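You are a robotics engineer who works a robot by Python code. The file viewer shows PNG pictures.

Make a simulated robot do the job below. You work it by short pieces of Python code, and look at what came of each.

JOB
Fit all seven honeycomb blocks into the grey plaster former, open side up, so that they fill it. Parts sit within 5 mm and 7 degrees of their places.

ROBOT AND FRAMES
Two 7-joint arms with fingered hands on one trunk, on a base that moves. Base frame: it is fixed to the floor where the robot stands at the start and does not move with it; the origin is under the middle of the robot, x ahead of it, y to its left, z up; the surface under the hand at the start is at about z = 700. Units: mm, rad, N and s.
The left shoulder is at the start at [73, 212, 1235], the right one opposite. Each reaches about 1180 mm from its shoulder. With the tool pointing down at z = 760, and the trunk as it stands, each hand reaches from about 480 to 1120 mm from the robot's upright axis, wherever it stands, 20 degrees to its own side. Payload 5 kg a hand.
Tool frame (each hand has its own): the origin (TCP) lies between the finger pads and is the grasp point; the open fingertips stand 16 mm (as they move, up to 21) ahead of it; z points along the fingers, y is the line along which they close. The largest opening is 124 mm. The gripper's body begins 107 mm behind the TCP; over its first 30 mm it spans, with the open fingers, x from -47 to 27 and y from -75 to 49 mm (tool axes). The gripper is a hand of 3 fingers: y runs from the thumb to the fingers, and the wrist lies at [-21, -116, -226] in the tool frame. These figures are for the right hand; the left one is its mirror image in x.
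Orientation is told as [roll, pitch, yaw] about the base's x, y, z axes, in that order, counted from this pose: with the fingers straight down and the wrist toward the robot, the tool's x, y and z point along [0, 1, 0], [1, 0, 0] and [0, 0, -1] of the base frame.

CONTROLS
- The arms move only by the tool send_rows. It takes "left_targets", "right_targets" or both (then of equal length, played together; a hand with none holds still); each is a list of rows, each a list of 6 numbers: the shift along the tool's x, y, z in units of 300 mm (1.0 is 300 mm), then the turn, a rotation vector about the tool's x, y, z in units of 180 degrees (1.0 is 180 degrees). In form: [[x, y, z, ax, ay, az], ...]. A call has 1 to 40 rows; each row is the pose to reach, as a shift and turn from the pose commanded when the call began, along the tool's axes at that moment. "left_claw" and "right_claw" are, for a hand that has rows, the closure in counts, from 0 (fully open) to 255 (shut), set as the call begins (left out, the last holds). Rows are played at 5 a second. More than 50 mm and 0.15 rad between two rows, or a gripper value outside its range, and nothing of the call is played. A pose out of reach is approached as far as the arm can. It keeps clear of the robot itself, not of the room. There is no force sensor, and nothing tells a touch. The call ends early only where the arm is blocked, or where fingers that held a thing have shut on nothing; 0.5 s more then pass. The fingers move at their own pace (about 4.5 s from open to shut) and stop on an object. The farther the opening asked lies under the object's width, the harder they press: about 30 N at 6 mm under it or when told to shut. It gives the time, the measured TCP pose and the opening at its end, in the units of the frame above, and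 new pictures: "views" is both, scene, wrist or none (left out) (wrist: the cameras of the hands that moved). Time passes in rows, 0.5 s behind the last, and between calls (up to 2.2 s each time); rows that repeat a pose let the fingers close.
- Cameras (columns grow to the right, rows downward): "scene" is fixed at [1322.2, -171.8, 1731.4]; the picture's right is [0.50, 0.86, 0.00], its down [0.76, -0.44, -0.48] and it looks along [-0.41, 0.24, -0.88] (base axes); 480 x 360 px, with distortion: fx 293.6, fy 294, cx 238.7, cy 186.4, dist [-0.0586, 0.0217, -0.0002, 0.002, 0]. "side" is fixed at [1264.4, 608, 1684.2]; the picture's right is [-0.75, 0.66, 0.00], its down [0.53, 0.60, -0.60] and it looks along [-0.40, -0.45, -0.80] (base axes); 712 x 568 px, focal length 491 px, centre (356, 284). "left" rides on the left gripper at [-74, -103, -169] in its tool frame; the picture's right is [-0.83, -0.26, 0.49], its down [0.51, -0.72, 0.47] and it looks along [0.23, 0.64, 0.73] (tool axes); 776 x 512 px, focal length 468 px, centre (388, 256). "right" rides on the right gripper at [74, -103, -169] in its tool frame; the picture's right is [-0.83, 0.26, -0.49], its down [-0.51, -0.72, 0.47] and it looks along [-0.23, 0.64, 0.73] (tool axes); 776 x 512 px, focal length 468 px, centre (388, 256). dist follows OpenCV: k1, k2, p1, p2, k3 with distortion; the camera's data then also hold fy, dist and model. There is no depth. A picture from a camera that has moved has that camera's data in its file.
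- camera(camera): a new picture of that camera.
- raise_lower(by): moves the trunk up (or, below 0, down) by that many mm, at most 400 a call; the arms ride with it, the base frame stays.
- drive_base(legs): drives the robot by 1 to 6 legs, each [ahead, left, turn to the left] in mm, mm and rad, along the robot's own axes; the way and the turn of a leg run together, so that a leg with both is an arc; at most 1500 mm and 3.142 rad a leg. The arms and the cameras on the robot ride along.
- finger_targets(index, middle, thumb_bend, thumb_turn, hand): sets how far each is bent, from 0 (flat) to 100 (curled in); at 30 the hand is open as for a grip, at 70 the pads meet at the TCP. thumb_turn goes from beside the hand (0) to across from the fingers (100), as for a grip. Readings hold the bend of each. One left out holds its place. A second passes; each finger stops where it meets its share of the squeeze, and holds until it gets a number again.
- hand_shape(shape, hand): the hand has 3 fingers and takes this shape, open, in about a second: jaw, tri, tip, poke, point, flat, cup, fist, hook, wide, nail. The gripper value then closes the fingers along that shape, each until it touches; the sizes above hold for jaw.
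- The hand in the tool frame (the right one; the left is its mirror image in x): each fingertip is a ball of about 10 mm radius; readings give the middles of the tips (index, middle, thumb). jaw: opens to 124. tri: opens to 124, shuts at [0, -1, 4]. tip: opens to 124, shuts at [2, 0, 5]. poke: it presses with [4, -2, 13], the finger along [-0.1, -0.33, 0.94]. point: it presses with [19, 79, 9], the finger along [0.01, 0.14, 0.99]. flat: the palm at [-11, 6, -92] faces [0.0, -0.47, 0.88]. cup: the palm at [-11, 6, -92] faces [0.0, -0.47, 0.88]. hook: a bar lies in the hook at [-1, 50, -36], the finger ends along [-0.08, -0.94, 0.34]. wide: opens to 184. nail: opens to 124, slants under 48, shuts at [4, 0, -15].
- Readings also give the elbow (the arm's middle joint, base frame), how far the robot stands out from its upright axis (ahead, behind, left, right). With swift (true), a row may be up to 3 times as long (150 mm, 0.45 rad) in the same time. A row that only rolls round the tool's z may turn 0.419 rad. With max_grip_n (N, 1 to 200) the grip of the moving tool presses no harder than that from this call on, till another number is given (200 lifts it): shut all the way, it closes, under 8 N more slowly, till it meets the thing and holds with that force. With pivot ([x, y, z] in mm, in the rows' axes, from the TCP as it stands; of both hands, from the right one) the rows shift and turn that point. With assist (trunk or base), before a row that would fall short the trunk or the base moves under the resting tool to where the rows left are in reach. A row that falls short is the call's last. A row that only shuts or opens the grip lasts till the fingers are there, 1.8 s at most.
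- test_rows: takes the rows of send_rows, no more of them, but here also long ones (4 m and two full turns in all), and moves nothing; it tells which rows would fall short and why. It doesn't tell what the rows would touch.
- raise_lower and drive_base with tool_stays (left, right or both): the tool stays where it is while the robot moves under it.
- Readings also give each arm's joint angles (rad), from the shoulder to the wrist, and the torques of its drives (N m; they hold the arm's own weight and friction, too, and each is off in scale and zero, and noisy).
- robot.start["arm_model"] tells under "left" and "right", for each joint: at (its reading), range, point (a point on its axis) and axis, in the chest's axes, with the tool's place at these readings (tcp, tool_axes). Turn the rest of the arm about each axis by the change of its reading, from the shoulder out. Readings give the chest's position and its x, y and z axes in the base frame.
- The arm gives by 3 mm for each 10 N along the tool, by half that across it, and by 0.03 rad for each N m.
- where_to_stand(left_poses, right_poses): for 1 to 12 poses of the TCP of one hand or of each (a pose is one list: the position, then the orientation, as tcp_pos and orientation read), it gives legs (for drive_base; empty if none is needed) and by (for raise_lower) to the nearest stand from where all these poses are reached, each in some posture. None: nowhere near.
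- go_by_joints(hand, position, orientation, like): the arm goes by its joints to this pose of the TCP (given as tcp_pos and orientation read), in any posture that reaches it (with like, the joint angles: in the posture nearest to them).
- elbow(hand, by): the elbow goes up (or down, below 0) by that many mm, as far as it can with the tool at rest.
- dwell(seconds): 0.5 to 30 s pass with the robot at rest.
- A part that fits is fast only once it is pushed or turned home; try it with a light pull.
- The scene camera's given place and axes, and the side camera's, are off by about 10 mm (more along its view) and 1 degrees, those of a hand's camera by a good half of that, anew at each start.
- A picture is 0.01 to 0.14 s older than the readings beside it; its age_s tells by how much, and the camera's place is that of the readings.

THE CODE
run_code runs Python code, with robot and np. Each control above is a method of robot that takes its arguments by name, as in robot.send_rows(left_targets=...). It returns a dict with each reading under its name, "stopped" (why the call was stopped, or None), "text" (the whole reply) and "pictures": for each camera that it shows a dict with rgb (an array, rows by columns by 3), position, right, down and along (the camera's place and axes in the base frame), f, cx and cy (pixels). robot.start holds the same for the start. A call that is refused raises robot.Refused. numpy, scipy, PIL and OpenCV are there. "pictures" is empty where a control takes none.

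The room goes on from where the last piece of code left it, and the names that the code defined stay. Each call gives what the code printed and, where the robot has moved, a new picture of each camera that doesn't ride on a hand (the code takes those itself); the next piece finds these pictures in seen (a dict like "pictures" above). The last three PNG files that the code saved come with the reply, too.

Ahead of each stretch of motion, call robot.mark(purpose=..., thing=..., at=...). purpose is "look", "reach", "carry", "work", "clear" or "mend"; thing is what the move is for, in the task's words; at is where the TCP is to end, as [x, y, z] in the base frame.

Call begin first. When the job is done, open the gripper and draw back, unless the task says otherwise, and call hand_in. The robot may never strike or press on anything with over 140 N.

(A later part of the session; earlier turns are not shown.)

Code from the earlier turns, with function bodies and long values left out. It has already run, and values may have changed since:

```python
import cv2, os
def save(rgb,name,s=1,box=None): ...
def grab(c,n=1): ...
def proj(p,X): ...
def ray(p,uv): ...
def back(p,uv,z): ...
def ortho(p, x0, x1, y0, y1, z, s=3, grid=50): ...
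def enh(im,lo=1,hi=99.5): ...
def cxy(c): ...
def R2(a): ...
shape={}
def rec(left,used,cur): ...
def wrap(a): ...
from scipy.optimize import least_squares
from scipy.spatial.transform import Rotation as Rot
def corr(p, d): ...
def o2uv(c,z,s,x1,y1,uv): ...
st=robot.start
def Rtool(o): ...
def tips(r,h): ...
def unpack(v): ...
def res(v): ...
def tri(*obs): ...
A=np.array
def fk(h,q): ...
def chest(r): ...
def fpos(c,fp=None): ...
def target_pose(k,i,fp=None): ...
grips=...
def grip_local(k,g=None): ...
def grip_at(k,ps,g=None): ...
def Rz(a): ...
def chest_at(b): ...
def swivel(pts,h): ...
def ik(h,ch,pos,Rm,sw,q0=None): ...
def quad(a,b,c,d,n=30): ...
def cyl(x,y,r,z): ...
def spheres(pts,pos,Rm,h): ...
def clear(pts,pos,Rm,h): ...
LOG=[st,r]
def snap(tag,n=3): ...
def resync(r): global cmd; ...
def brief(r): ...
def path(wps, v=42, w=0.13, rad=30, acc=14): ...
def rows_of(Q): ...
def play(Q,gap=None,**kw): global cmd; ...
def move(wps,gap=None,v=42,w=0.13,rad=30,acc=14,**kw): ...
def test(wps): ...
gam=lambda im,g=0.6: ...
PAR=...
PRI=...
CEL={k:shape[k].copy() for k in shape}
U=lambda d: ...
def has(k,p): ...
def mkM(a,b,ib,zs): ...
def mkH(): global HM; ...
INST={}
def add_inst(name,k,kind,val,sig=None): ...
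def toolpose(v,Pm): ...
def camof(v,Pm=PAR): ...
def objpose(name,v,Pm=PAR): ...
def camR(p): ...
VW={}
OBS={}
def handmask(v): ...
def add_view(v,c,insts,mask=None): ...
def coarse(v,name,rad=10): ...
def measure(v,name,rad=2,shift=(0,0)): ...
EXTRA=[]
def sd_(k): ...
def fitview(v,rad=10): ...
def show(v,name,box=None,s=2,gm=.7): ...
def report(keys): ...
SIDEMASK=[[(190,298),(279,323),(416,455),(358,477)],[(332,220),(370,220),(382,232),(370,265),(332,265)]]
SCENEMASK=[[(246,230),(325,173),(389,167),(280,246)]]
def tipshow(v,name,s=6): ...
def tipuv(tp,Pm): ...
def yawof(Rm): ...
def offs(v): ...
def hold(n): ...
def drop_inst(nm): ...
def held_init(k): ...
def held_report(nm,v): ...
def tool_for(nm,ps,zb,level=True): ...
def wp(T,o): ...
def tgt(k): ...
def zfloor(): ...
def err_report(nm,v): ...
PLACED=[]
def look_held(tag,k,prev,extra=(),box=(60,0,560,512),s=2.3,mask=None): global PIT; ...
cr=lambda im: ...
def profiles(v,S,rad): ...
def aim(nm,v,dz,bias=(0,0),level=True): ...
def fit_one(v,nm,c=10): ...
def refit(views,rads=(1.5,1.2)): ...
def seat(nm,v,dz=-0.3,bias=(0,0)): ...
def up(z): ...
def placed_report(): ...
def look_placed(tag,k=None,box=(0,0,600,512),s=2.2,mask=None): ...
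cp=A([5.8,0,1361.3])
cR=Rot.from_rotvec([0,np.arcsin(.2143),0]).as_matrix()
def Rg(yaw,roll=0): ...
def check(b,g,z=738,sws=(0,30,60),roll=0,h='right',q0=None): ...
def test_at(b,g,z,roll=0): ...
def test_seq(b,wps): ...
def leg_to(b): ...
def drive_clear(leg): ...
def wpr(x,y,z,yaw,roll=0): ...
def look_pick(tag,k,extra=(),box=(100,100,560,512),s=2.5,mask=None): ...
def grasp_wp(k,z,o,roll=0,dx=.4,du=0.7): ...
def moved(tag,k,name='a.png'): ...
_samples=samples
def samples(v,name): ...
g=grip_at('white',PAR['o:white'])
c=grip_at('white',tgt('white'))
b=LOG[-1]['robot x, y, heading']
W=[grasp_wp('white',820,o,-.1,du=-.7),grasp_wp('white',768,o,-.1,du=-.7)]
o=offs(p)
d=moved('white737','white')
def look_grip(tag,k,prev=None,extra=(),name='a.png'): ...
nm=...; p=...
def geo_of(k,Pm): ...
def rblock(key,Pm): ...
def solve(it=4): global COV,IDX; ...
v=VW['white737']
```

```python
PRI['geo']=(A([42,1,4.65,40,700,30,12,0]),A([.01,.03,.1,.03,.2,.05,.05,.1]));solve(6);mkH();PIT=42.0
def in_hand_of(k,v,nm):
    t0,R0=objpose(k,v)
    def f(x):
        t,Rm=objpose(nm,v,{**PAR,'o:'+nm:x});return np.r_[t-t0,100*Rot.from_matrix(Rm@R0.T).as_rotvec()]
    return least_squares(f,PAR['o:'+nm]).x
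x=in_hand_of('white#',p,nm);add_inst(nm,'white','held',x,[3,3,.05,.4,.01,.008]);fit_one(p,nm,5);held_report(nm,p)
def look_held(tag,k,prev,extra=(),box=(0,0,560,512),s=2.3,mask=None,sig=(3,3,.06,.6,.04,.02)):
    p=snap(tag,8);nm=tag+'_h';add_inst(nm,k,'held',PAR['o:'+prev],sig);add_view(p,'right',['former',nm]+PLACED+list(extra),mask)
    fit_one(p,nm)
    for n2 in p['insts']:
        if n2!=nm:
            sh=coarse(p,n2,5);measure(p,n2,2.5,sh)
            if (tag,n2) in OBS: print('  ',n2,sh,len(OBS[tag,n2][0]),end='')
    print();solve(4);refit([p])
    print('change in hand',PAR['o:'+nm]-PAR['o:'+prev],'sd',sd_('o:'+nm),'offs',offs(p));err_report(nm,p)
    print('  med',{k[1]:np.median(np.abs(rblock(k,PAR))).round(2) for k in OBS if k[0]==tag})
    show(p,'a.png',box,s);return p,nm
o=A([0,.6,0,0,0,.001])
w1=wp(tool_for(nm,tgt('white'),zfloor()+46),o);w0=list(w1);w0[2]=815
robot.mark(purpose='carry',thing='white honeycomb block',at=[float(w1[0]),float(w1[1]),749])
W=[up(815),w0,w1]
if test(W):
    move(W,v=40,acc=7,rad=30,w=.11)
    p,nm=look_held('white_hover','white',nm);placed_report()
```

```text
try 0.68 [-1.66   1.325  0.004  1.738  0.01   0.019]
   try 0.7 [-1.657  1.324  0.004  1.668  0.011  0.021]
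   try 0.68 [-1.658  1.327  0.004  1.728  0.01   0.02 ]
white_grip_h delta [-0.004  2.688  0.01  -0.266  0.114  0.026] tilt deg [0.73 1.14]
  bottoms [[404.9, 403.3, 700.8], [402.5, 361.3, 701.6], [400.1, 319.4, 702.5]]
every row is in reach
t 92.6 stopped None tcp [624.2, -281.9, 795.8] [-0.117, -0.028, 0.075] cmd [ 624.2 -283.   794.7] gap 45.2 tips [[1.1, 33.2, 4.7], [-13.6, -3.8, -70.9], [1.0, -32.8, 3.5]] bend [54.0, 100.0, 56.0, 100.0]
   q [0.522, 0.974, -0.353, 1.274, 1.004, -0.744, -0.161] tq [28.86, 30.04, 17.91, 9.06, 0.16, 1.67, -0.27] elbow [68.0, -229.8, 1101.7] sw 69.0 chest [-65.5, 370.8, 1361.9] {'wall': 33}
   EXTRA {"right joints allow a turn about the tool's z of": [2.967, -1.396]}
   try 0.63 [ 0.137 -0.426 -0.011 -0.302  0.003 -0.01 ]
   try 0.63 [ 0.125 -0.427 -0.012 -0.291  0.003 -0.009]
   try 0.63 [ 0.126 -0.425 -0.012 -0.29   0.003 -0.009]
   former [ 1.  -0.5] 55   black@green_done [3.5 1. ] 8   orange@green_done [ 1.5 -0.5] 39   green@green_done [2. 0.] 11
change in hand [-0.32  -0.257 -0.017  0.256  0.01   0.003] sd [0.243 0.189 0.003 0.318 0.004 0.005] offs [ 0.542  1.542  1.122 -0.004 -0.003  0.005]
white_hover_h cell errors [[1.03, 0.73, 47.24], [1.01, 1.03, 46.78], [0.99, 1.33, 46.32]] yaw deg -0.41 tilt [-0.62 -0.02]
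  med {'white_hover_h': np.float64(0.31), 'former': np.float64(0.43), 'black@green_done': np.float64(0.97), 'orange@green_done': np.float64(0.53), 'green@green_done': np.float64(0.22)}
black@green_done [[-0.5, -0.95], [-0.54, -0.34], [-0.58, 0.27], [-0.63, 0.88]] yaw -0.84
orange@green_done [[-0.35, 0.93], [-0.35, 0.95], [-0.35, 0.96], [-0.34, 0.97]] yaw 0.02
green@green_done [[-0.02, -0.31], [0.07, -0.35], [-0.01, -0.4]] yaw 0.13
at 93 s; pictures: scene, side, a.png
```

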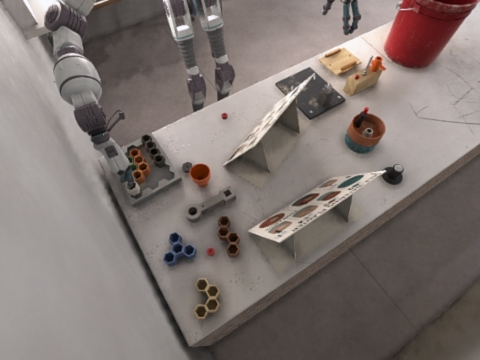

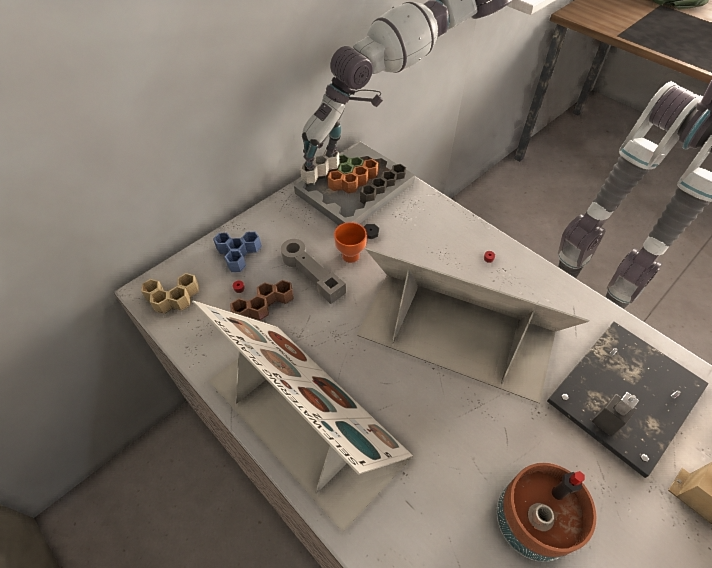

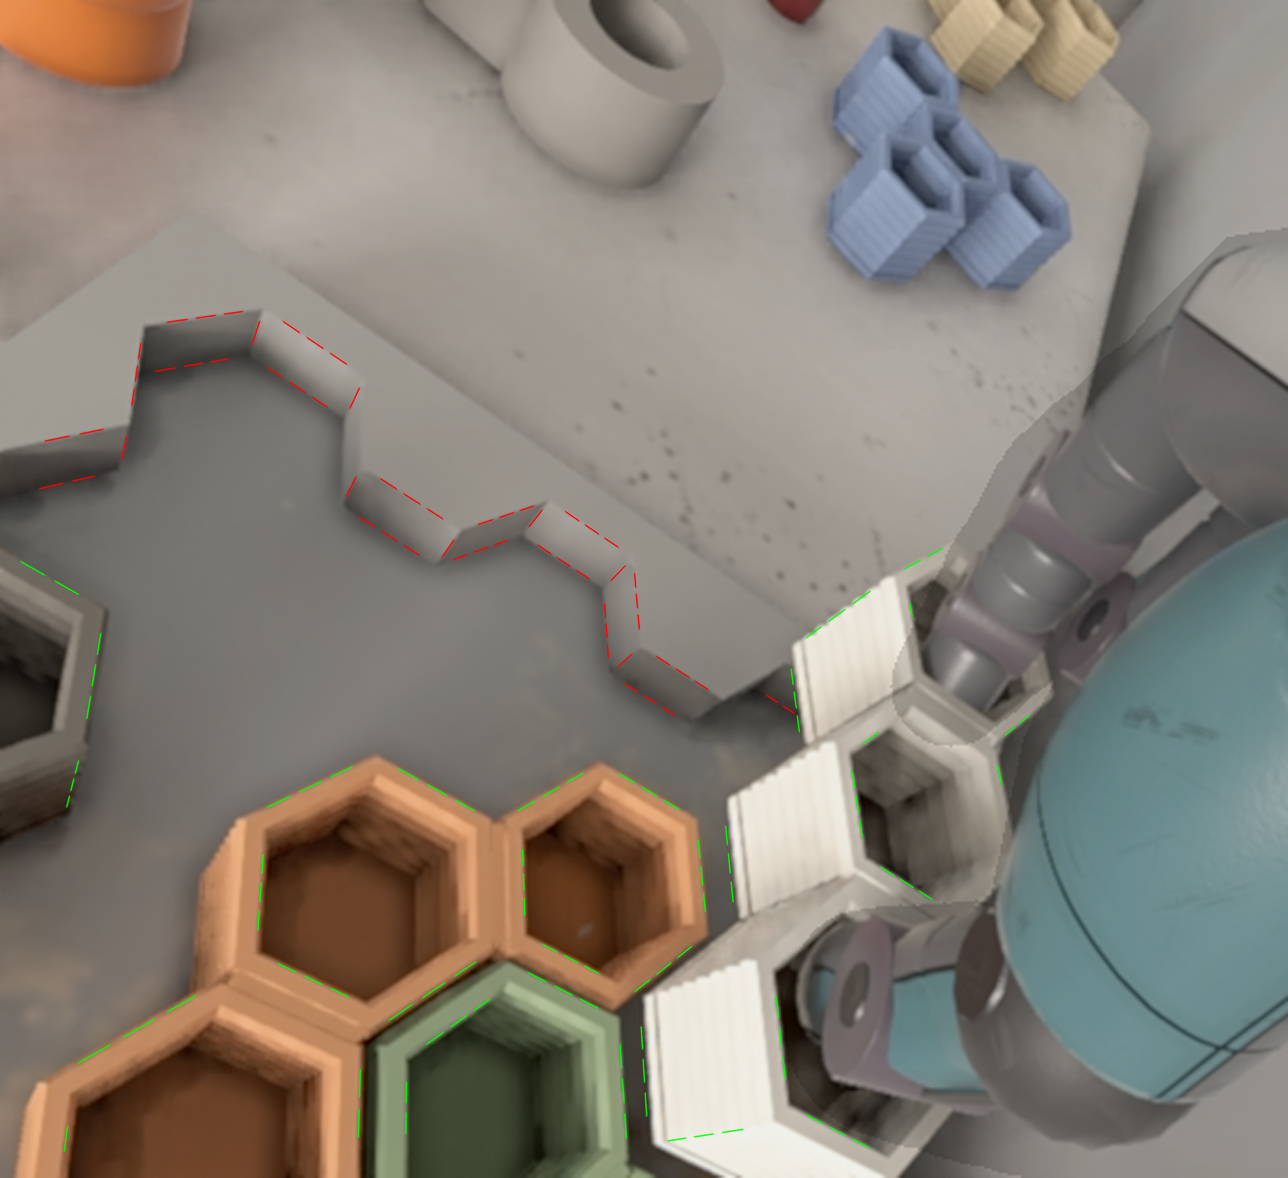

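```python
for k in shape: PRI['app:'+k]=(A([0,0,1.4]),A([.1,.1,.35]))
def toolpose(v,Pm):
    v=v.get('link',v);d=Pm['v:'+v['tag']];return v['T'][0]+d[:3],Rot.from_rotvec(d[3:]).as_matrix()@v['T'][1]
def samples(v,name):
    k=INST[name][0];out=[];C=camof(v);t,Rm=objpose(name,v)
    for s in _samples(v,name):
        if s[4]=='top' and s[3]>2: continue
        if s[4]=='bot' and k!='former': s=(s[0],proj(C,t+Rm@(s[0]@PAR['geo']+[0,0,PAR['app:'+k][2]])),*s[2:])
        out.append(s)
    return out
def depsof(key):
    v=VW[key[0]];d=['geo','app:'+INST[key[1]][0],'o:'+key[1]]
    if v['c']=='right': return d+['mount','v:'+key[0]]
    return d+['cam:'+v['c']]+(['v:'+v['link']['tag']] if INST[key[1]][1]=='held' else [])
def solve(it=4):
    global COV,IDX
    IDX={};n=0
    for k in PAR: IDX[k]=np.arange(n,n+len(PAR[k]));n+=len(PAR[k])
    for _ in range(it):
        H=np.zeros((n,n));b=np.zeros(n)
        for k in PAR: H[IDX[k],IDX[k]]+=1/PRI[k][1]**2;b[IDX[k]]+=(PAR[k]-PRI[k][0])/PRI[k][1]**2
        for f,deps in [((lambda Pm,key=key:rblock(key,Pm)),depsof(key)) for key in OBS]+EXTRA:
            r=f(PAR);J=[]
            for k in deps:
                for j in range(len(PAR[k])):
                    Q=dict(PAR);Q[k]=PAR[k].copy();Q[k][j]+=1e-5;J.append((f(Q)-r)/1e-5)
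            J=A(J).T;w=1/(1+(r/1.5)**2);ix=np.concatenate([IDX[k] for k in deps])
            H[np.ix_(ix,ix)]+=J.T@(J*w[:,None]);b[ix]+=J.T@(r*w)
        COV=np.linalg.inv(H);d=-COV@b
        for k in PAR: PAR[k]=PAR[k]+d[IDX[k]]
def add_side(p,c='side'):
    v=grab(c,8);v['tag']=p['tag']+'_'+c;v['link']=p;add_view(v,c,p['insts'],SIDEMASK if c=='side' else SCENEMASK)
    C=camof(v);t,Rm=toolpose(p,PAR);tp=A(p['r']['right_fingertips']);r=p['r']
    pts=chest(r)[0]+fk('right',r['right_joint angles'])[2]@chest(r)[1].T;L=[s for i,s in enumerate(spheres(pts,t,Rm,'right')) if i not in(13,15)]
    for chain in [[(tp[0],9),(tp[0]+[0,11,-13],12),(A([2,tp[0][1]*.55+32,-36]),13),(A([10,40,-80]),15)],[(tp[2],11),(tp[2]+[0,-13,-28],15),(A([4,tp[2][1]*.5-35,-60]),17)],[(tp[1],11),(A([-14,8,-38]),13),(A([-16,30,-32]),14),(A([-20,40,-80]),14)]]:
        for (a,ra),(b,rb) in zip(chain[:-1],chain[1:]): L+=[(t+Rm@(a+(b-a)*s),ra+(rb-ra)*s) for s in np.linspace(0,1,6)]
    for X,rr in L: cv2.circle(v['mask'],tuple(np.round(proj(C,X)).astype(int)),int(rr/((X-C['position'])@C['along'])*C['f']+1.5),1,-1)
    fitview(v,0);return v
v=add_side(p);solve(3);fit_one(p,nm,4);refit([p,v]);err_report(nm,p);print(PAR['o:'+nm]-held_init('white'),sd_('o:'+nm),PAR['app:white'],offs(p))
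key=(v['tag'],nm);print((rblock(key,PAR)*OBS[key][3]).round(2),OBS[key][4]);key=(p['tag'],nm);print((rblock(key,PAR)*OBS[key][3]).round(2),OBS[key][4])
show(v,'b.png',(285,135,385,215),12);show(p,'a.png',(240,220,480,512),4)
```

```text
try 0.63 [-0.21   0.116 -0.002  0.292  0.002  0.006]
   try 0.63 [-0.214  0.118 -0.002  0.297  0.002  0.006]
   try 0.63 [-0.216  0.12  -0.002  0.302  0.002  0.006]
white_hover_h cell errors [[1.84, 0.39, 47.21], [1.85, 0.47, 46.28], [1.85, 0.55, 45.35]] yaw deg -0.11 tilt [-1.3   0.28]
[ 0.514  2.07   0.003 -1.211  0.111  0.006] [0.187 0.172 0.001 0.251 0.003 0.003] [-0.037 -0.041  1.246] [ 0.547  1.535  1.105 -0.004 -0.003  0.005]
[-0.12 -0.06 -0.09  0.07 -0.12  0.09 -0.15  0.02 -0.06 -0.13  0.09 -0.11  0.01  0.07 -0.06] ['vert' 'bot' 'vert' 'bot' 'vert' 'bot' 'vcave' 'in' 'bot' 'vert' 'bot' 'bot' 'vert' 'bot' 'vert']
[ 0.08  0.19  0.15 -0.21  0.19 -0.09 -0.19 -0.19  0.34 -0.03 -0.03 -0.04 -0.06 -0.02 -0.03 -0.25 -0.45  0.12  0.01  0.05 -0.16 -0.13 -0.14 -0.14  0.07  0.14
 -0.03 -0.05 -0.02 -0.01 -0.01 -0.03 -0.37 -0.57] ['top' 'top' 'top' 'top' 'top' 'vert' 'vert' 'vert' 'in' 'bot' 'bot' 'bot' 'in' 'in' 'in' 'top' 'in' 'in' 'in' 'in' 'bot' 'bot' 'bot' 'in' 'in' 'in' 'in' 'in'
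 'in' 'bot' 'bot' 'bot' 'vert' 'vert']
at 93 s; pictures: b.png, a.png
```

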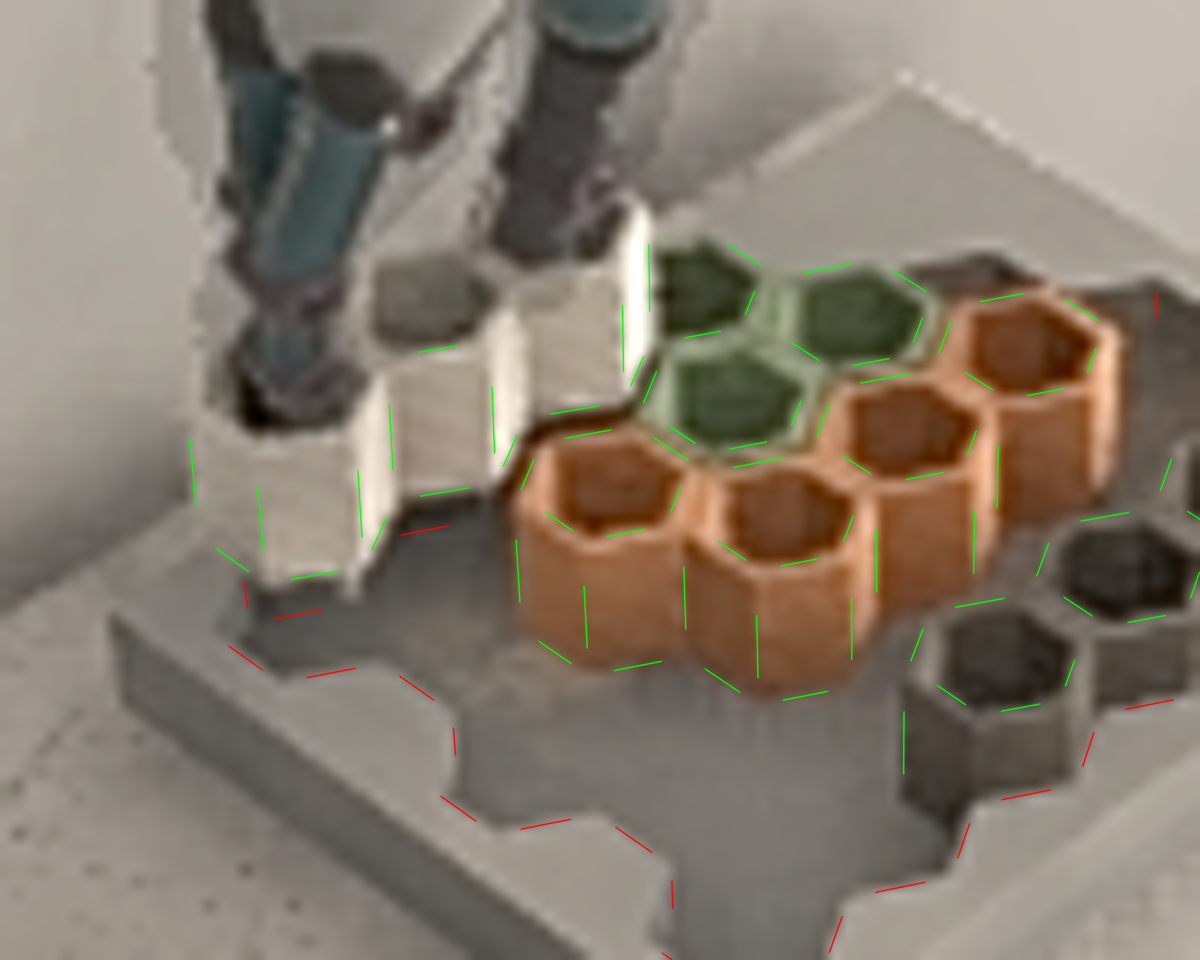

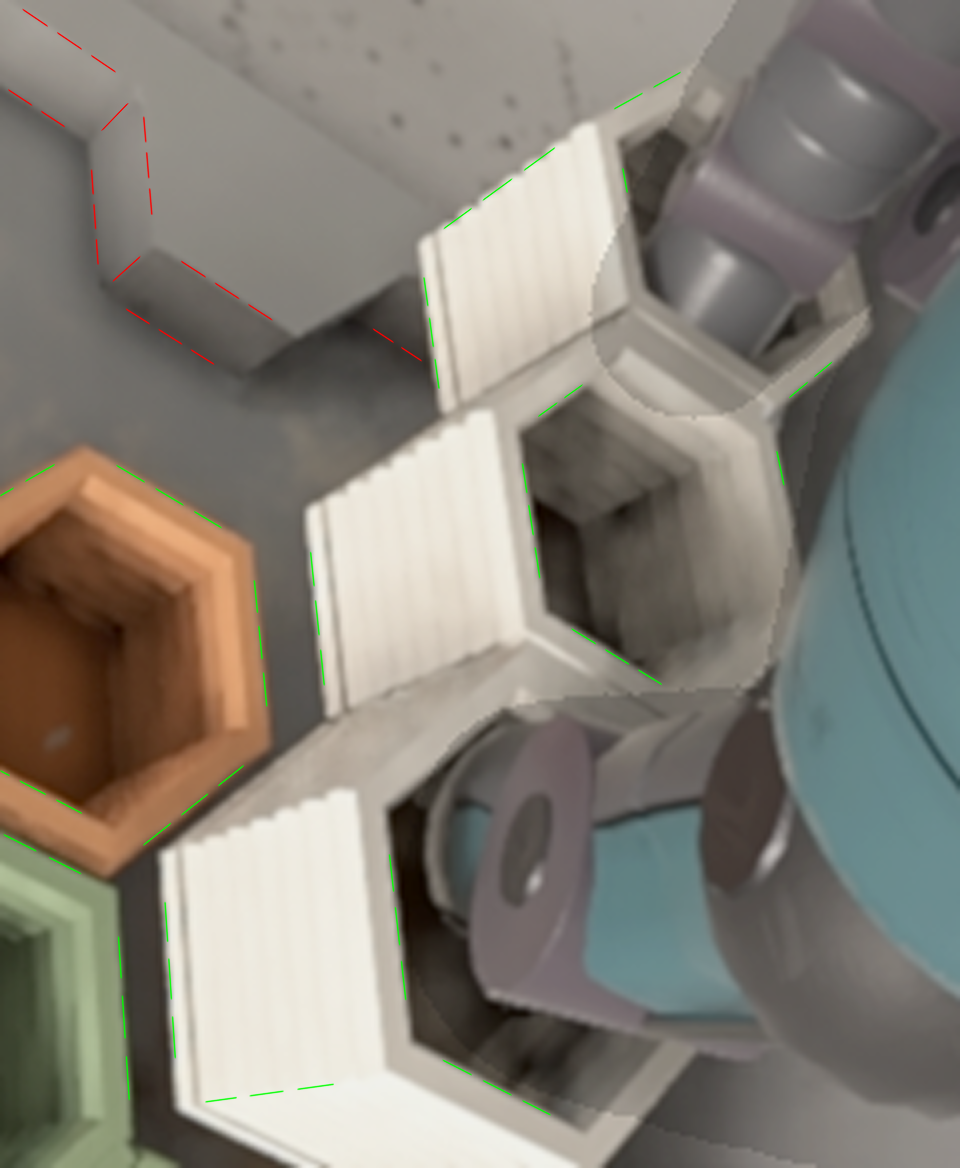

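```python
def look_held(tag,k,prev,extra=(),box=(0,0,560,512),s=2.3,mask=None,sig=(3,3,.06,.6,.04,.02)):
    p=snap(tag,8);nm=tag+'_h';add_inst(nm,k,'held',PAR['o:'+prev],sig);add_view(p,'right',['former',nm]+PLACED+list(extra),mask)
    fit_one(p,nm)
    for n2 in p['insts']:
        if n2!=nm:
            sh=coarse(p,n2,5);measure(p,n2,2.5,sh)
            if (tag,n2) in OBS: print('  ',n2,sh,len(OBS[tag,n2][0]),end='')
    print();solve(3);v=add_side(p);solve(2);refit([p,v])
    print('change in hand',PAR['o:'+nm]-PAR['o:'+prev],'sd',sd_('o:'+nm),'offs',offs(p));err_report(nm,p)
    print('  med',{k[1]:float(np.median(np.abs(rblock(k,PAR))).round(2)) for k in OBS if k[0]==tag})
    show(p,'a.png',box,s);return p,nm
bs=(-.45,.15)
move([aim(nm,p,43,bs),aim(nm,p,21.5,bs)],v=5,acc=1.6,rad=1,w=0.03)
p,nm=look_held('white_rim','white',nm,box=(100,150,500,512),s=3)
```

```text
t 94.6 stopped None tcp [623.1, -283.4, 769.1] [-0.111, 0.001, 0.074] cmd [ 622.8 -283.6  770. ] gap 45.2 tips [[1.1, 33.2, 4.7], [-13.6, -3.8, -70.9], [1.0, -32.8, 3.5]] bend [54.0, 100.0, 56.0, 100.0]
   q [0.541, 0.942, -0.37, 1.213, 1.016, -0.744, -0.202] tq [30.5, 29.17, 17.71, 9.46, 0.16, 1.6, -0.21] elbow [79.0, -223.7, 1089.9] sw 69.0 chest [-65.4, 370.8, 1361.9] {'wall': 35}
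   EXTRA {"right joints allow a turn about the tool's z of": [2.793, -1.222]}
   try 0.84 [ 0.129  0.014  0.003 -0.243  0.    -0.004]
   try 0.84 [ 0.126  0.016  0.003 -0.236  0.    -0.004]
   try 0.84 [ 0.129  0.014  0.003 -0.244  0.    -0.004]
   former [-0.5  1. ] 53   black@green_done [2.  2.5] 6   orange@green_done [-1.  0.] 41   green@green_done [-1.  1.] 13
change in hand [-0.003  0.097  0.002 -0.012 -0.001 -0.002] sd [0.193 0.168 0.002 0.259 0.003 0.003] offs [ 0.331  0.316  0.438 -0.002  0.003  0.003]
white_rim_h cell errors [[-0.85, -1.03, 20.69], [-0.85, -1.03, 20.85], [-0.85, -1.02, 21.0]] yaw deg -0.0 tilt [ 0.22 -0.06]
  med {'white_rim_h': 0.4, 'former': 0.3, 'orange@green_done': 0.4, 'green@green_done': 0.3}
at 95 s; pictures: scene, side, a.png
```

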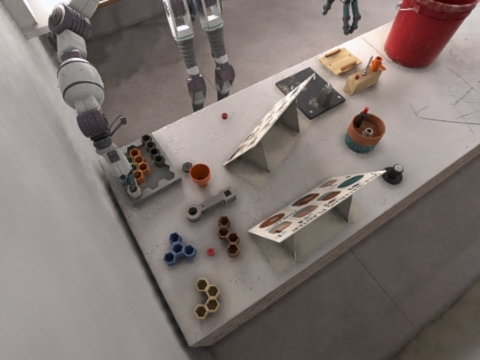

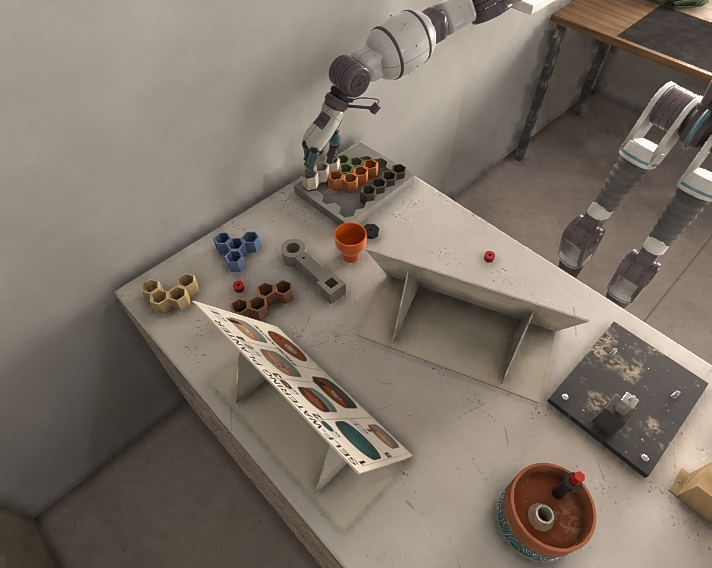

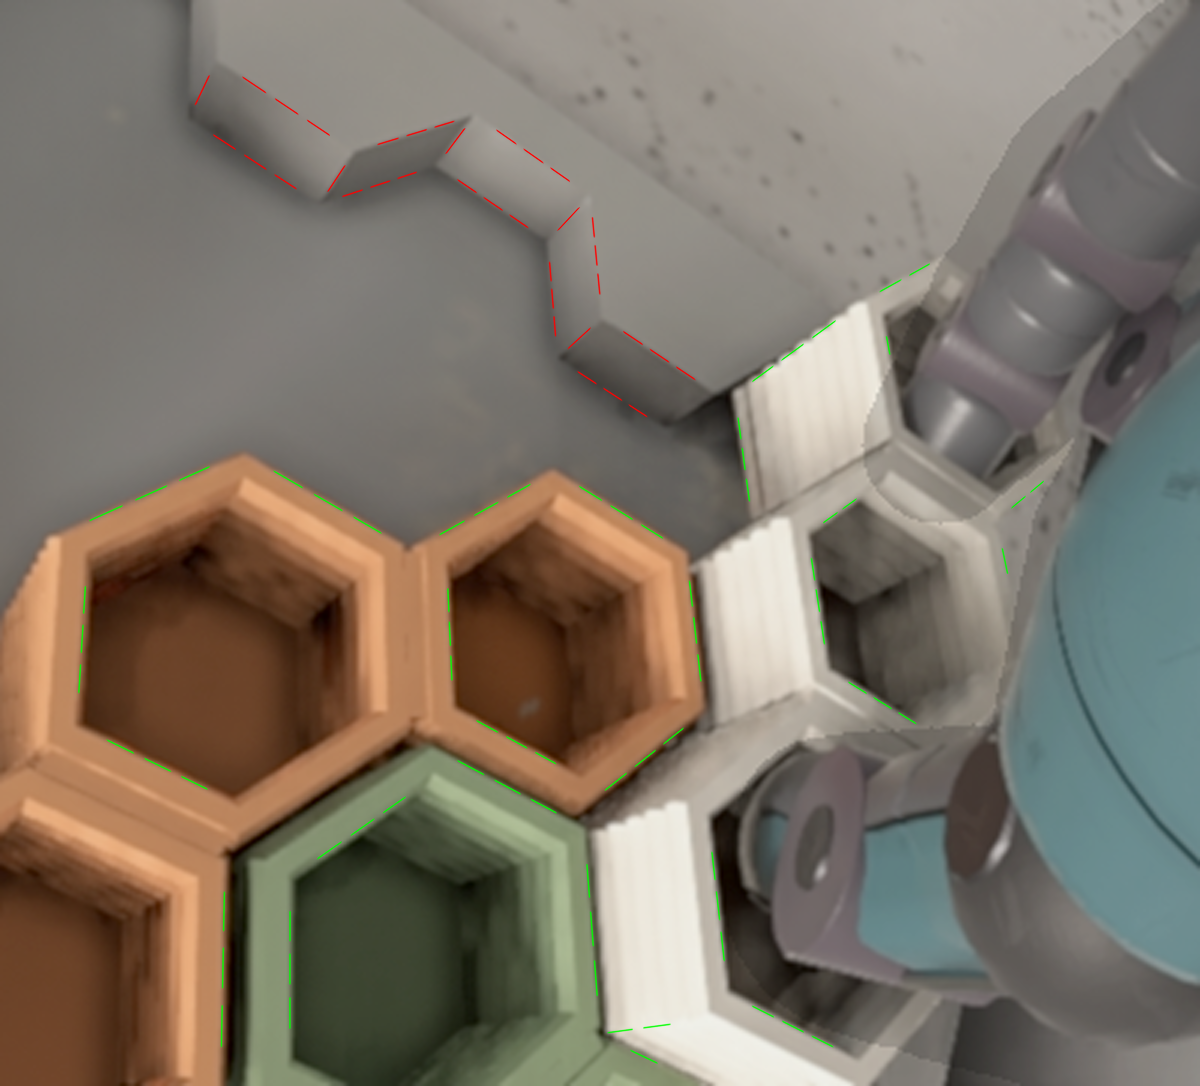

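```python
bs=(-.3,.25)
move([aim(nm,p,20.3,bs),aim(nm,p,13,bs)],v=2.5,acc=1.3,rad=0.3,w=0.02)
p,nm=look_held('white_in','white',nm,box=(100,150,500,512),s=3)
```

```text
t 95.9 stopped None tcp [623.4, -282.2, 760.6] [-0.109, -0.001, 0.073] cmd [ 623.2 -282.2  762.1] gap 45.2 tips [[1.1, 33.2, 4.7], [-13.6, -3.8, -70.9], [1.0, -32.8, 3.5]] bend [54.0, 100.0, 56.0, 100.0]
   q [0.543, 0.93, -0.374, 1.199, 1.014, -0.733, -0.209] tq [29.61, 29.66, 17.18, 9.7, 0.2, 1.57, -0.25] elbow [83.0, -218.0, 1085.3] sw 68.0 chest [-65.3, 370.8, 1361.9] {'wall': 37}
   EXTRA {"right joints allow a turn about the tool's z of": [2.793, -1.222]}
   try 0.85 [ 0.038 -0.076 -0.001 -0.086 -0.002  0.001]
   try 0.85 [ 0.038 -0.076 -0.001 -0.083 -0.002  0.001]
   try 0.85 [ 0.037 -0.076 -0.001 -0.081 -0.002  0.001]
   former [-0.5  0.5] 55   black@green_done [2.  1.5] 7   orange@green_done [-0.5  0.5] 41   green@green_done [-0.5  1. ] 13
change in hand [ 0.041 -0.054 -0.001 -0.079 -0.002  0.001] sd [0.194 0.169 0.002 0.258 0.004 0.003] offs [ 0.322  0.783 -0.569 -0.001  0.007  0.003]
white_in_h cell errors [[-0.49, 0.62, 11.7], [-0.49, 0.69, 11.94], [-0.5, 0.77, 12.19]] yaw deg -0.1 tilt [0.33 0.04]
  med {'white_in_h': 0.49, 'former': 0.32, 'black@green_done': 0.44, 'orange@green_done': 0.65, 'green@green_done': 1.6}
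at 96 s; pictures: scene, side, a.png
```

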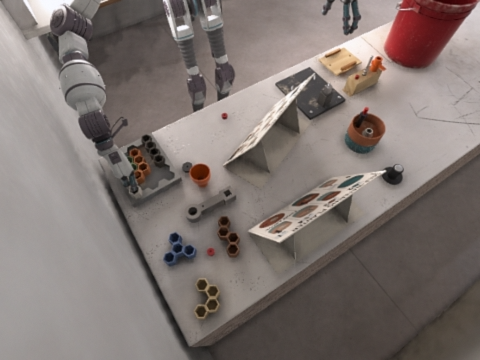

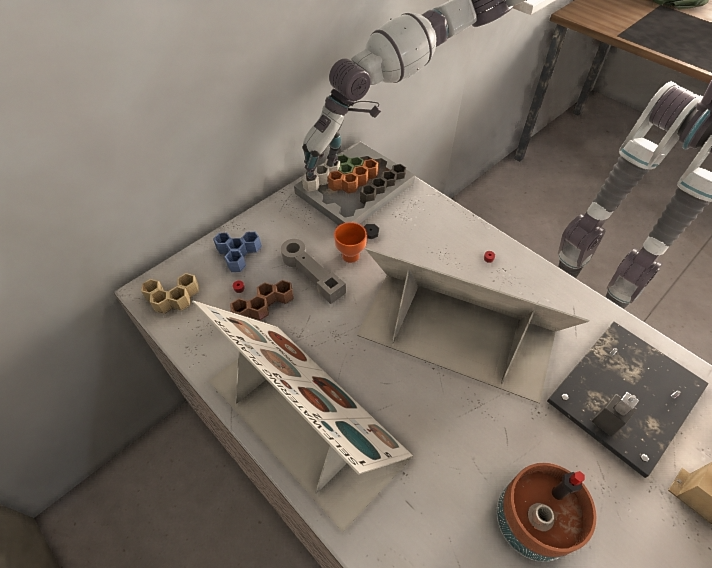

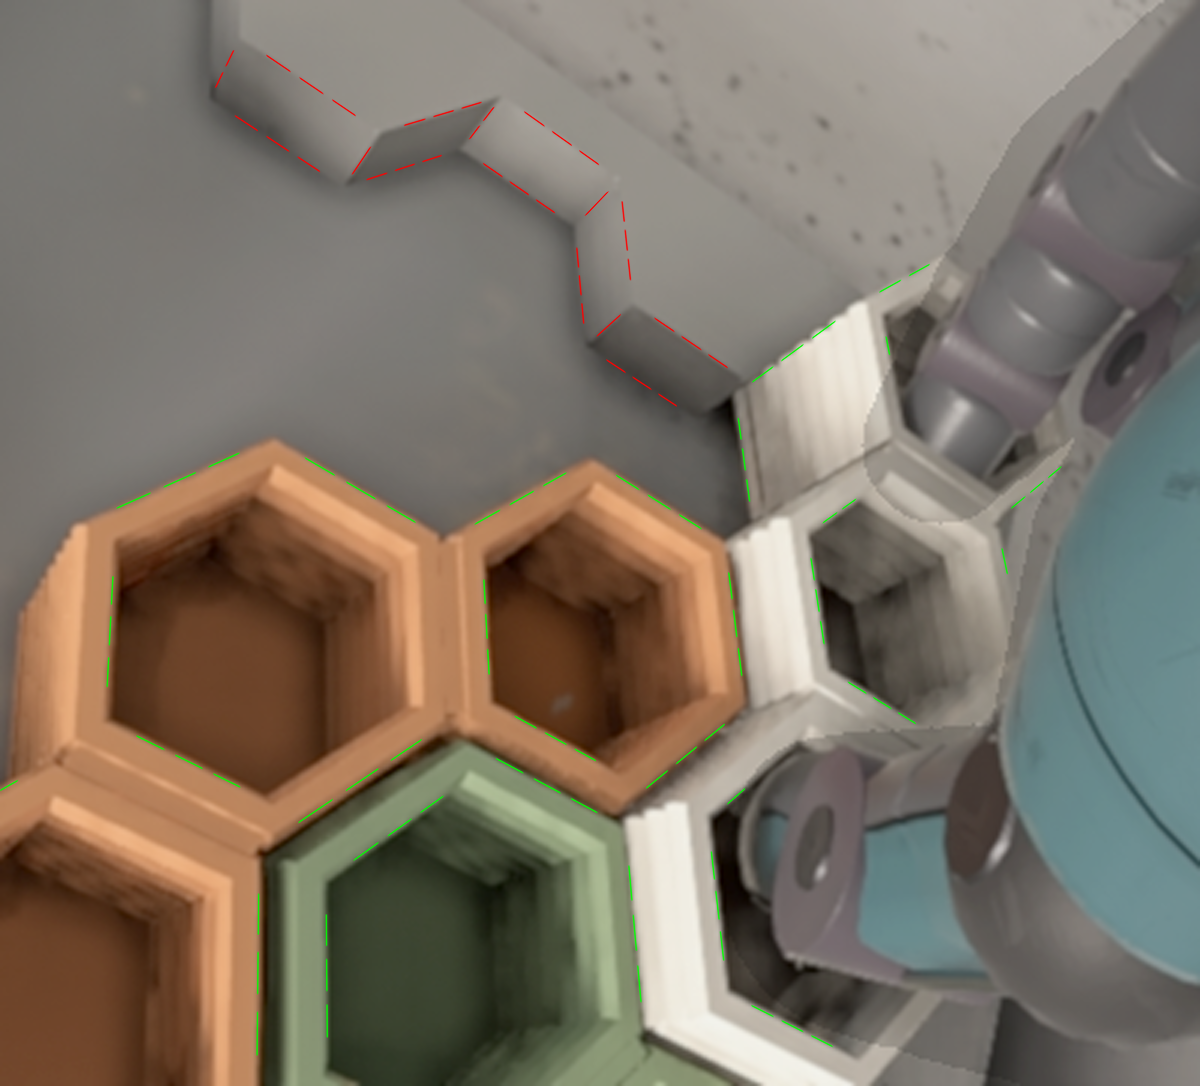

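```python
move([seat(nm,p,dz=0.0,bias=(0,-0.2))],v=4,acc=2)
p,nm=look_held('white_down','white',nm,box=(100,150,500,512),s=3)
t,Rm=objpose(nm,p)
if abs(t[2]-zfloor())<2:
    robot.mark(purpose='clear',thing='white honeycomb block',at=[620,-200,850])
    play(hold(1),gap=56)
    move([up(785),[620,-200,850,-0.5]],v=28,acc=6,rad=15)
    p=look_placed('white_done','white')
grips['blue']=(1,(1,5),(1,1));grips['brown']=(0,(0,0),(3,1))
cpH,cRH=cp.copy(),cR.copy();cpL,cRL=A([55.5,0,1244]),chest(st)[1]
cp,cR=cpL,cRL
b=(78,235,.65)
for k in ['yellow','blue','brown']:
    a=grip_at(k,PAR['o:'+k]);c=grip_at(k,tgt(k));print(k,a,c)
    check(b,a,738,(10,40,70),q0=A([.6,.6,.3,1,0,-1,.3]));check(b,c,800,(10,40,70),q0=A([-.2,0,1,2.2,0.3,-1.4,-c[2]]))
cp,cR=cpH,cRH
```

```text
t 97.0 stopped None tcp [624.8, -283.1, 751.4] [-0.109, -0.002, 0.072] cmd [ 623.6 -283.1  750.2] gap 45.2 tips [[1.1, 33.2, 4.7], [-13.6, -3.8, -70.9], [1.0, -32.8, 3.5]] bend [54.0, 100.0, 56.0, 100.0]
   q [0.548, 0.916, -0.379, 1.171, 1.019, -0.717, -0.232] tq [29.79, 28.71, 17.11, 8.86, 0.24, 1.69, -0.32] elbow [83.7, -213.3, 1085.9] sw 68.0 chest [-65.4, 370.9, 1361.9] {'wall': 38}
   EXTRA {"right joints allow a turn about the tool's z of": [2.618, -1.222]}
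   try 0.93 [-0.069  0.072  0.002 -0.063  0.01   0.   ]
   try 0.93 [-0.07   0.072  0.002 -0.061  0.01   0.   ]
   try 0.93 [-0.07   0.072  0.002 -0.061  0.01   0.   ]
   former [ 2.  -0.5] 54   orange@green_done [ 2.5 -1. ] 40   green@green_done [ 1.5 -0.5] 12
change in hand [-0.101  0.104  0.002  0.003  0.009  0.001] sd [0.197 0.169 0.002 0.254 0.003 0.003] offs [ 0.602  0.429  0.268 -0.     0.006  0.003]
white_down_h cell errors [[0.01, -0.05, 0.6], [0.02, -0.12, 0.84], [0.02, -0.19, 1.09]] yaw deg 0.09 tilt [ 0.37 -0.53]
  med {'white_down_h': 0.27, 'former': 0.27, 'orange@green_done': 0.67, 'green@green_done': 1.18, 'black@green_done': 0.84}
t 98.5 stopped None tcp [624.7, -283.3, 751.1] [-0.109, 0.0, 0.072] cmd [ 623.6 -283.1  750.2] gap 55.4 tips [[0.0, 37.5, 4.8], [-12.9, -5.0, -58.9], [0.6, -39.4, 4.6]] bend [51.0, 94.0, 52.0, 100.0]
   q [0.548, 0.916, -0.379, 1.169, 1.018, -0.717, -0.232] tq [29.5, 28.07, 15.94, 9.13, 0.28, 1.37, -0.27] elbow [83.7, -213.3, 1085.9] sw 68.0 chest [-65.5, 370.9, 1361.9] {'wall': 38}
   EXTRA {"right joints allow a turn about the tool's z of": [2.618, -1.222]}
t 101.0 stopped None tcp [621.0, -199.2, 850.8] [-0.004, -0.003, -0.503] cmd [ 620. -200.  850.] gap 55.4 tips [[0.0, 37.5, 4.8], [-13.4, -4.3, -56.6], [0.6, -39.4, 4.6]] bend [51.0, 93.0, 52.0, 100.0]
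   q [0.469, 0.873, -0.236, 1.58, 0.476, -1.147, 0.735] tq [29.03, 25.47, 16.79, 10.95, -0.63, 1.06, -0.32] elbow [65.6, -201.7, 1063.3] sw 59.0 chest [-65.4, 371.0, 1361.9] {}
   EXTRA {"right joints allow a turn about the tool's z of": [1.571, -3.316]}
  coarse white_done former [ 0.5 -0.5] 48
  coarse white_done black@white_done [-2.5  5. ] 6
  coarse white_done orange@white_done [ 0. -1.] 18
  coarse white_done white@white_done [ 0.5 -0.5] 18
geo [ 42.003   0.997   4.663  39.951 699.814  30.024  12.005  -0.055] +- [0.009 0.023 0.036 0.026 0.152 0.036 0.036 0.011]
o:former [ 654.743 -131.943    0.078] +- [0.138 0.146 0.001]
black@white_done [[-3.13, 0.5], [-3.17, 1.07], [-3.21, 1.63], [-3.25, 2.2]] yaw -0.78
orange@white_done [[-0.08, 1.26], [-0.07, 1.16], [-0.06, 1.06], [-0.14, 1.01]] yaw -0.13
green@white_done [[-0.24, -0.34], [-0.25, -0.33], [-0.24, -0.33]] yaw -0.01
white@white_done [[-0.06, -0.45], [-0.06, -0.44], [-0.06, -0.43]] yaw -0.01
yellow [1159.153 -214.627   -1.034] [ 481.047 -200.271    0.602]
  sw 10 z 738 [ 1.13  0.75  0.53  0.67 -0.33 -1.17  0.9 ] mar 0.63 4 err 0.0 E [651. -22. 984.] W [1082. -126.  964.] {'card2': 108, 'wall': 72}
  sw 40 z 738 [ 1.05  0.91  0.09  0.67  0.09 -1.19  1.09] mar 0.63 4 err 0.0 E [ 644.  -77. 1008.] W [1082. -126.  964.] {'card2': 108, 'wall': 72}
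  sw 70 z 738 [ 1.11  1.07 -0.45  0.67  0.52 -1.14  1.28] mar 0.63 4 err 0.0 E [ 648. -114. 1055.] W [1082. -126.  964.] {'card2': 108, 'wall': 72}
  sw 10 z 800 [ 0.32  0.01  1.81  2.24  1.01 -2.15 -1.13] mar -0.14 6 err 0.0 E [220.  27. 764.] W [ 398. -283. 1026.] {'wall': 47, 'table': 81}
  sw 40 z 800 [-0.13 -0.04  1.54  2.24  1.28 -1.71 -0.92] mar 0.27 4 err 0.0 E [ 56. -69. 842.] W [ 398. -283. 1026.] {'wall': 47}
  sw 70 z 800 [-0.58  0.04  1.27  2.24  1.47 -1.23 -0.83] mar 0.27 4 err 0.0 E [ -32. -179.  992.] W [ 398. -283. 1026.] {'wall': 47}
blue [ 950.514 -224.904   -0.145] [ 594.775 -173.124    0.078]
  sw 10 z 738 [ 0.55  0.47  1.07  1.52  0.33 -1.34 -0.24] mar 0.67 6 err 0.0 E [448. -58. 825.] W [ 833. -229.  964.] {'funnel': 75, 'wall': 80, 'table': 8}
  sw 40 z 738 [ 0.21  0.67  0.86  1.52  0.59 -1.17  0.11] mar 0.83 6 err 0.0 E [ 399. -188.  884.] W [ 833. -229.  963.] {'wall': 70, 'table': 66}
  sw 70 z 738 [-0.14  0.92  0.72  1.52  0.8  -0.93  0.43] mar 0.99 4 err 0.0 E [ 395. -286.  998.] W [ 833. -229.  964.] {'wall': 34}
  sw 10 z 800 [ 0.33 -0.01  1.53  2.32  0.67 -1.79 -0.6 ] mar 0.19 4 err 0.0 E [225.  44. 761.] W [ 481. -203. 1026.] {'table': 55}
  sw 40 z 800 [-0.13  0.06  1.29  2.32  0.87 -1.44 -0.25] mar 0.19 4 err 0.0 E [ 93. -99. 839.] W [ 481. -203. 1026.] {}
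  sw 70 z 800 [-0.56  0.23  1.11  2.32  0.94 -1.05  0.07] mar 0.19 4 err 0.0 E [  41. -236.  990.] W [ 481. -203. 1025.] {'wall': 87}
brown [995.306 -44.667  -0.214] [ 648.535 -187.156   -1.683]
  sw 10 z 738 [ 0.64  0.39  0.76  1.62  0.11 -1.36  0.11] mar 0.65 6 err 0.0 E [464.   6. 811.] W [878. -41. 963.] {'card1': 81, 'card2': 66, 'funnel': 13, 'table': -5}
  sw 40 z 738 [ 0.39  0.68  0.51  1.62  0.36 -1.27  0.5 ] mar 0.74 6 err 0.0 E [ 455. -140.  873.] W [878. -41. 964.] {'card1': 105, 'card2': 66, 'funnel': 54, 'table': 56}
  sw 70 z 738 [ 0.18  1.02  0.29  1.62  0.56 -1.09  0.88] mar 0.9 4 err 0.0 E [ 483. -241.  993.] W [878. -41. 964.] {'card1': 105, 'card2': 66, 'funnel': 105, 'wall': 75}
  sw 10 z 800 [ 0.37  0.12  1.02  2.24 -0.53 -2.05  1.02] mar -0.05 6 err 0.0 E [294.  20. 764.] W [ 640.  -70. 1026.] {'funnel': 97, 'table': 10}
  sw 40 z 800 [-0.    0.4   0.85  2.24 -0.04 -2.2   1.57] mar -0.19 6 err 0.0 E [ 248. -164.  842.] W [ 640.  -70. 1026.] {'funnel': 97, 'table': 74}
  sw 70 z 800 [-0.39  0.71  0.8   2.24  0.47 -2.09  2.13] mar -0.08 6 err 0.0 E [ 265. -303.  993.] W [ 640.  -70. 1026.] {'funnel': 97, 'wall': 24}
at 101 s; pictures: scene, side, a.png
```

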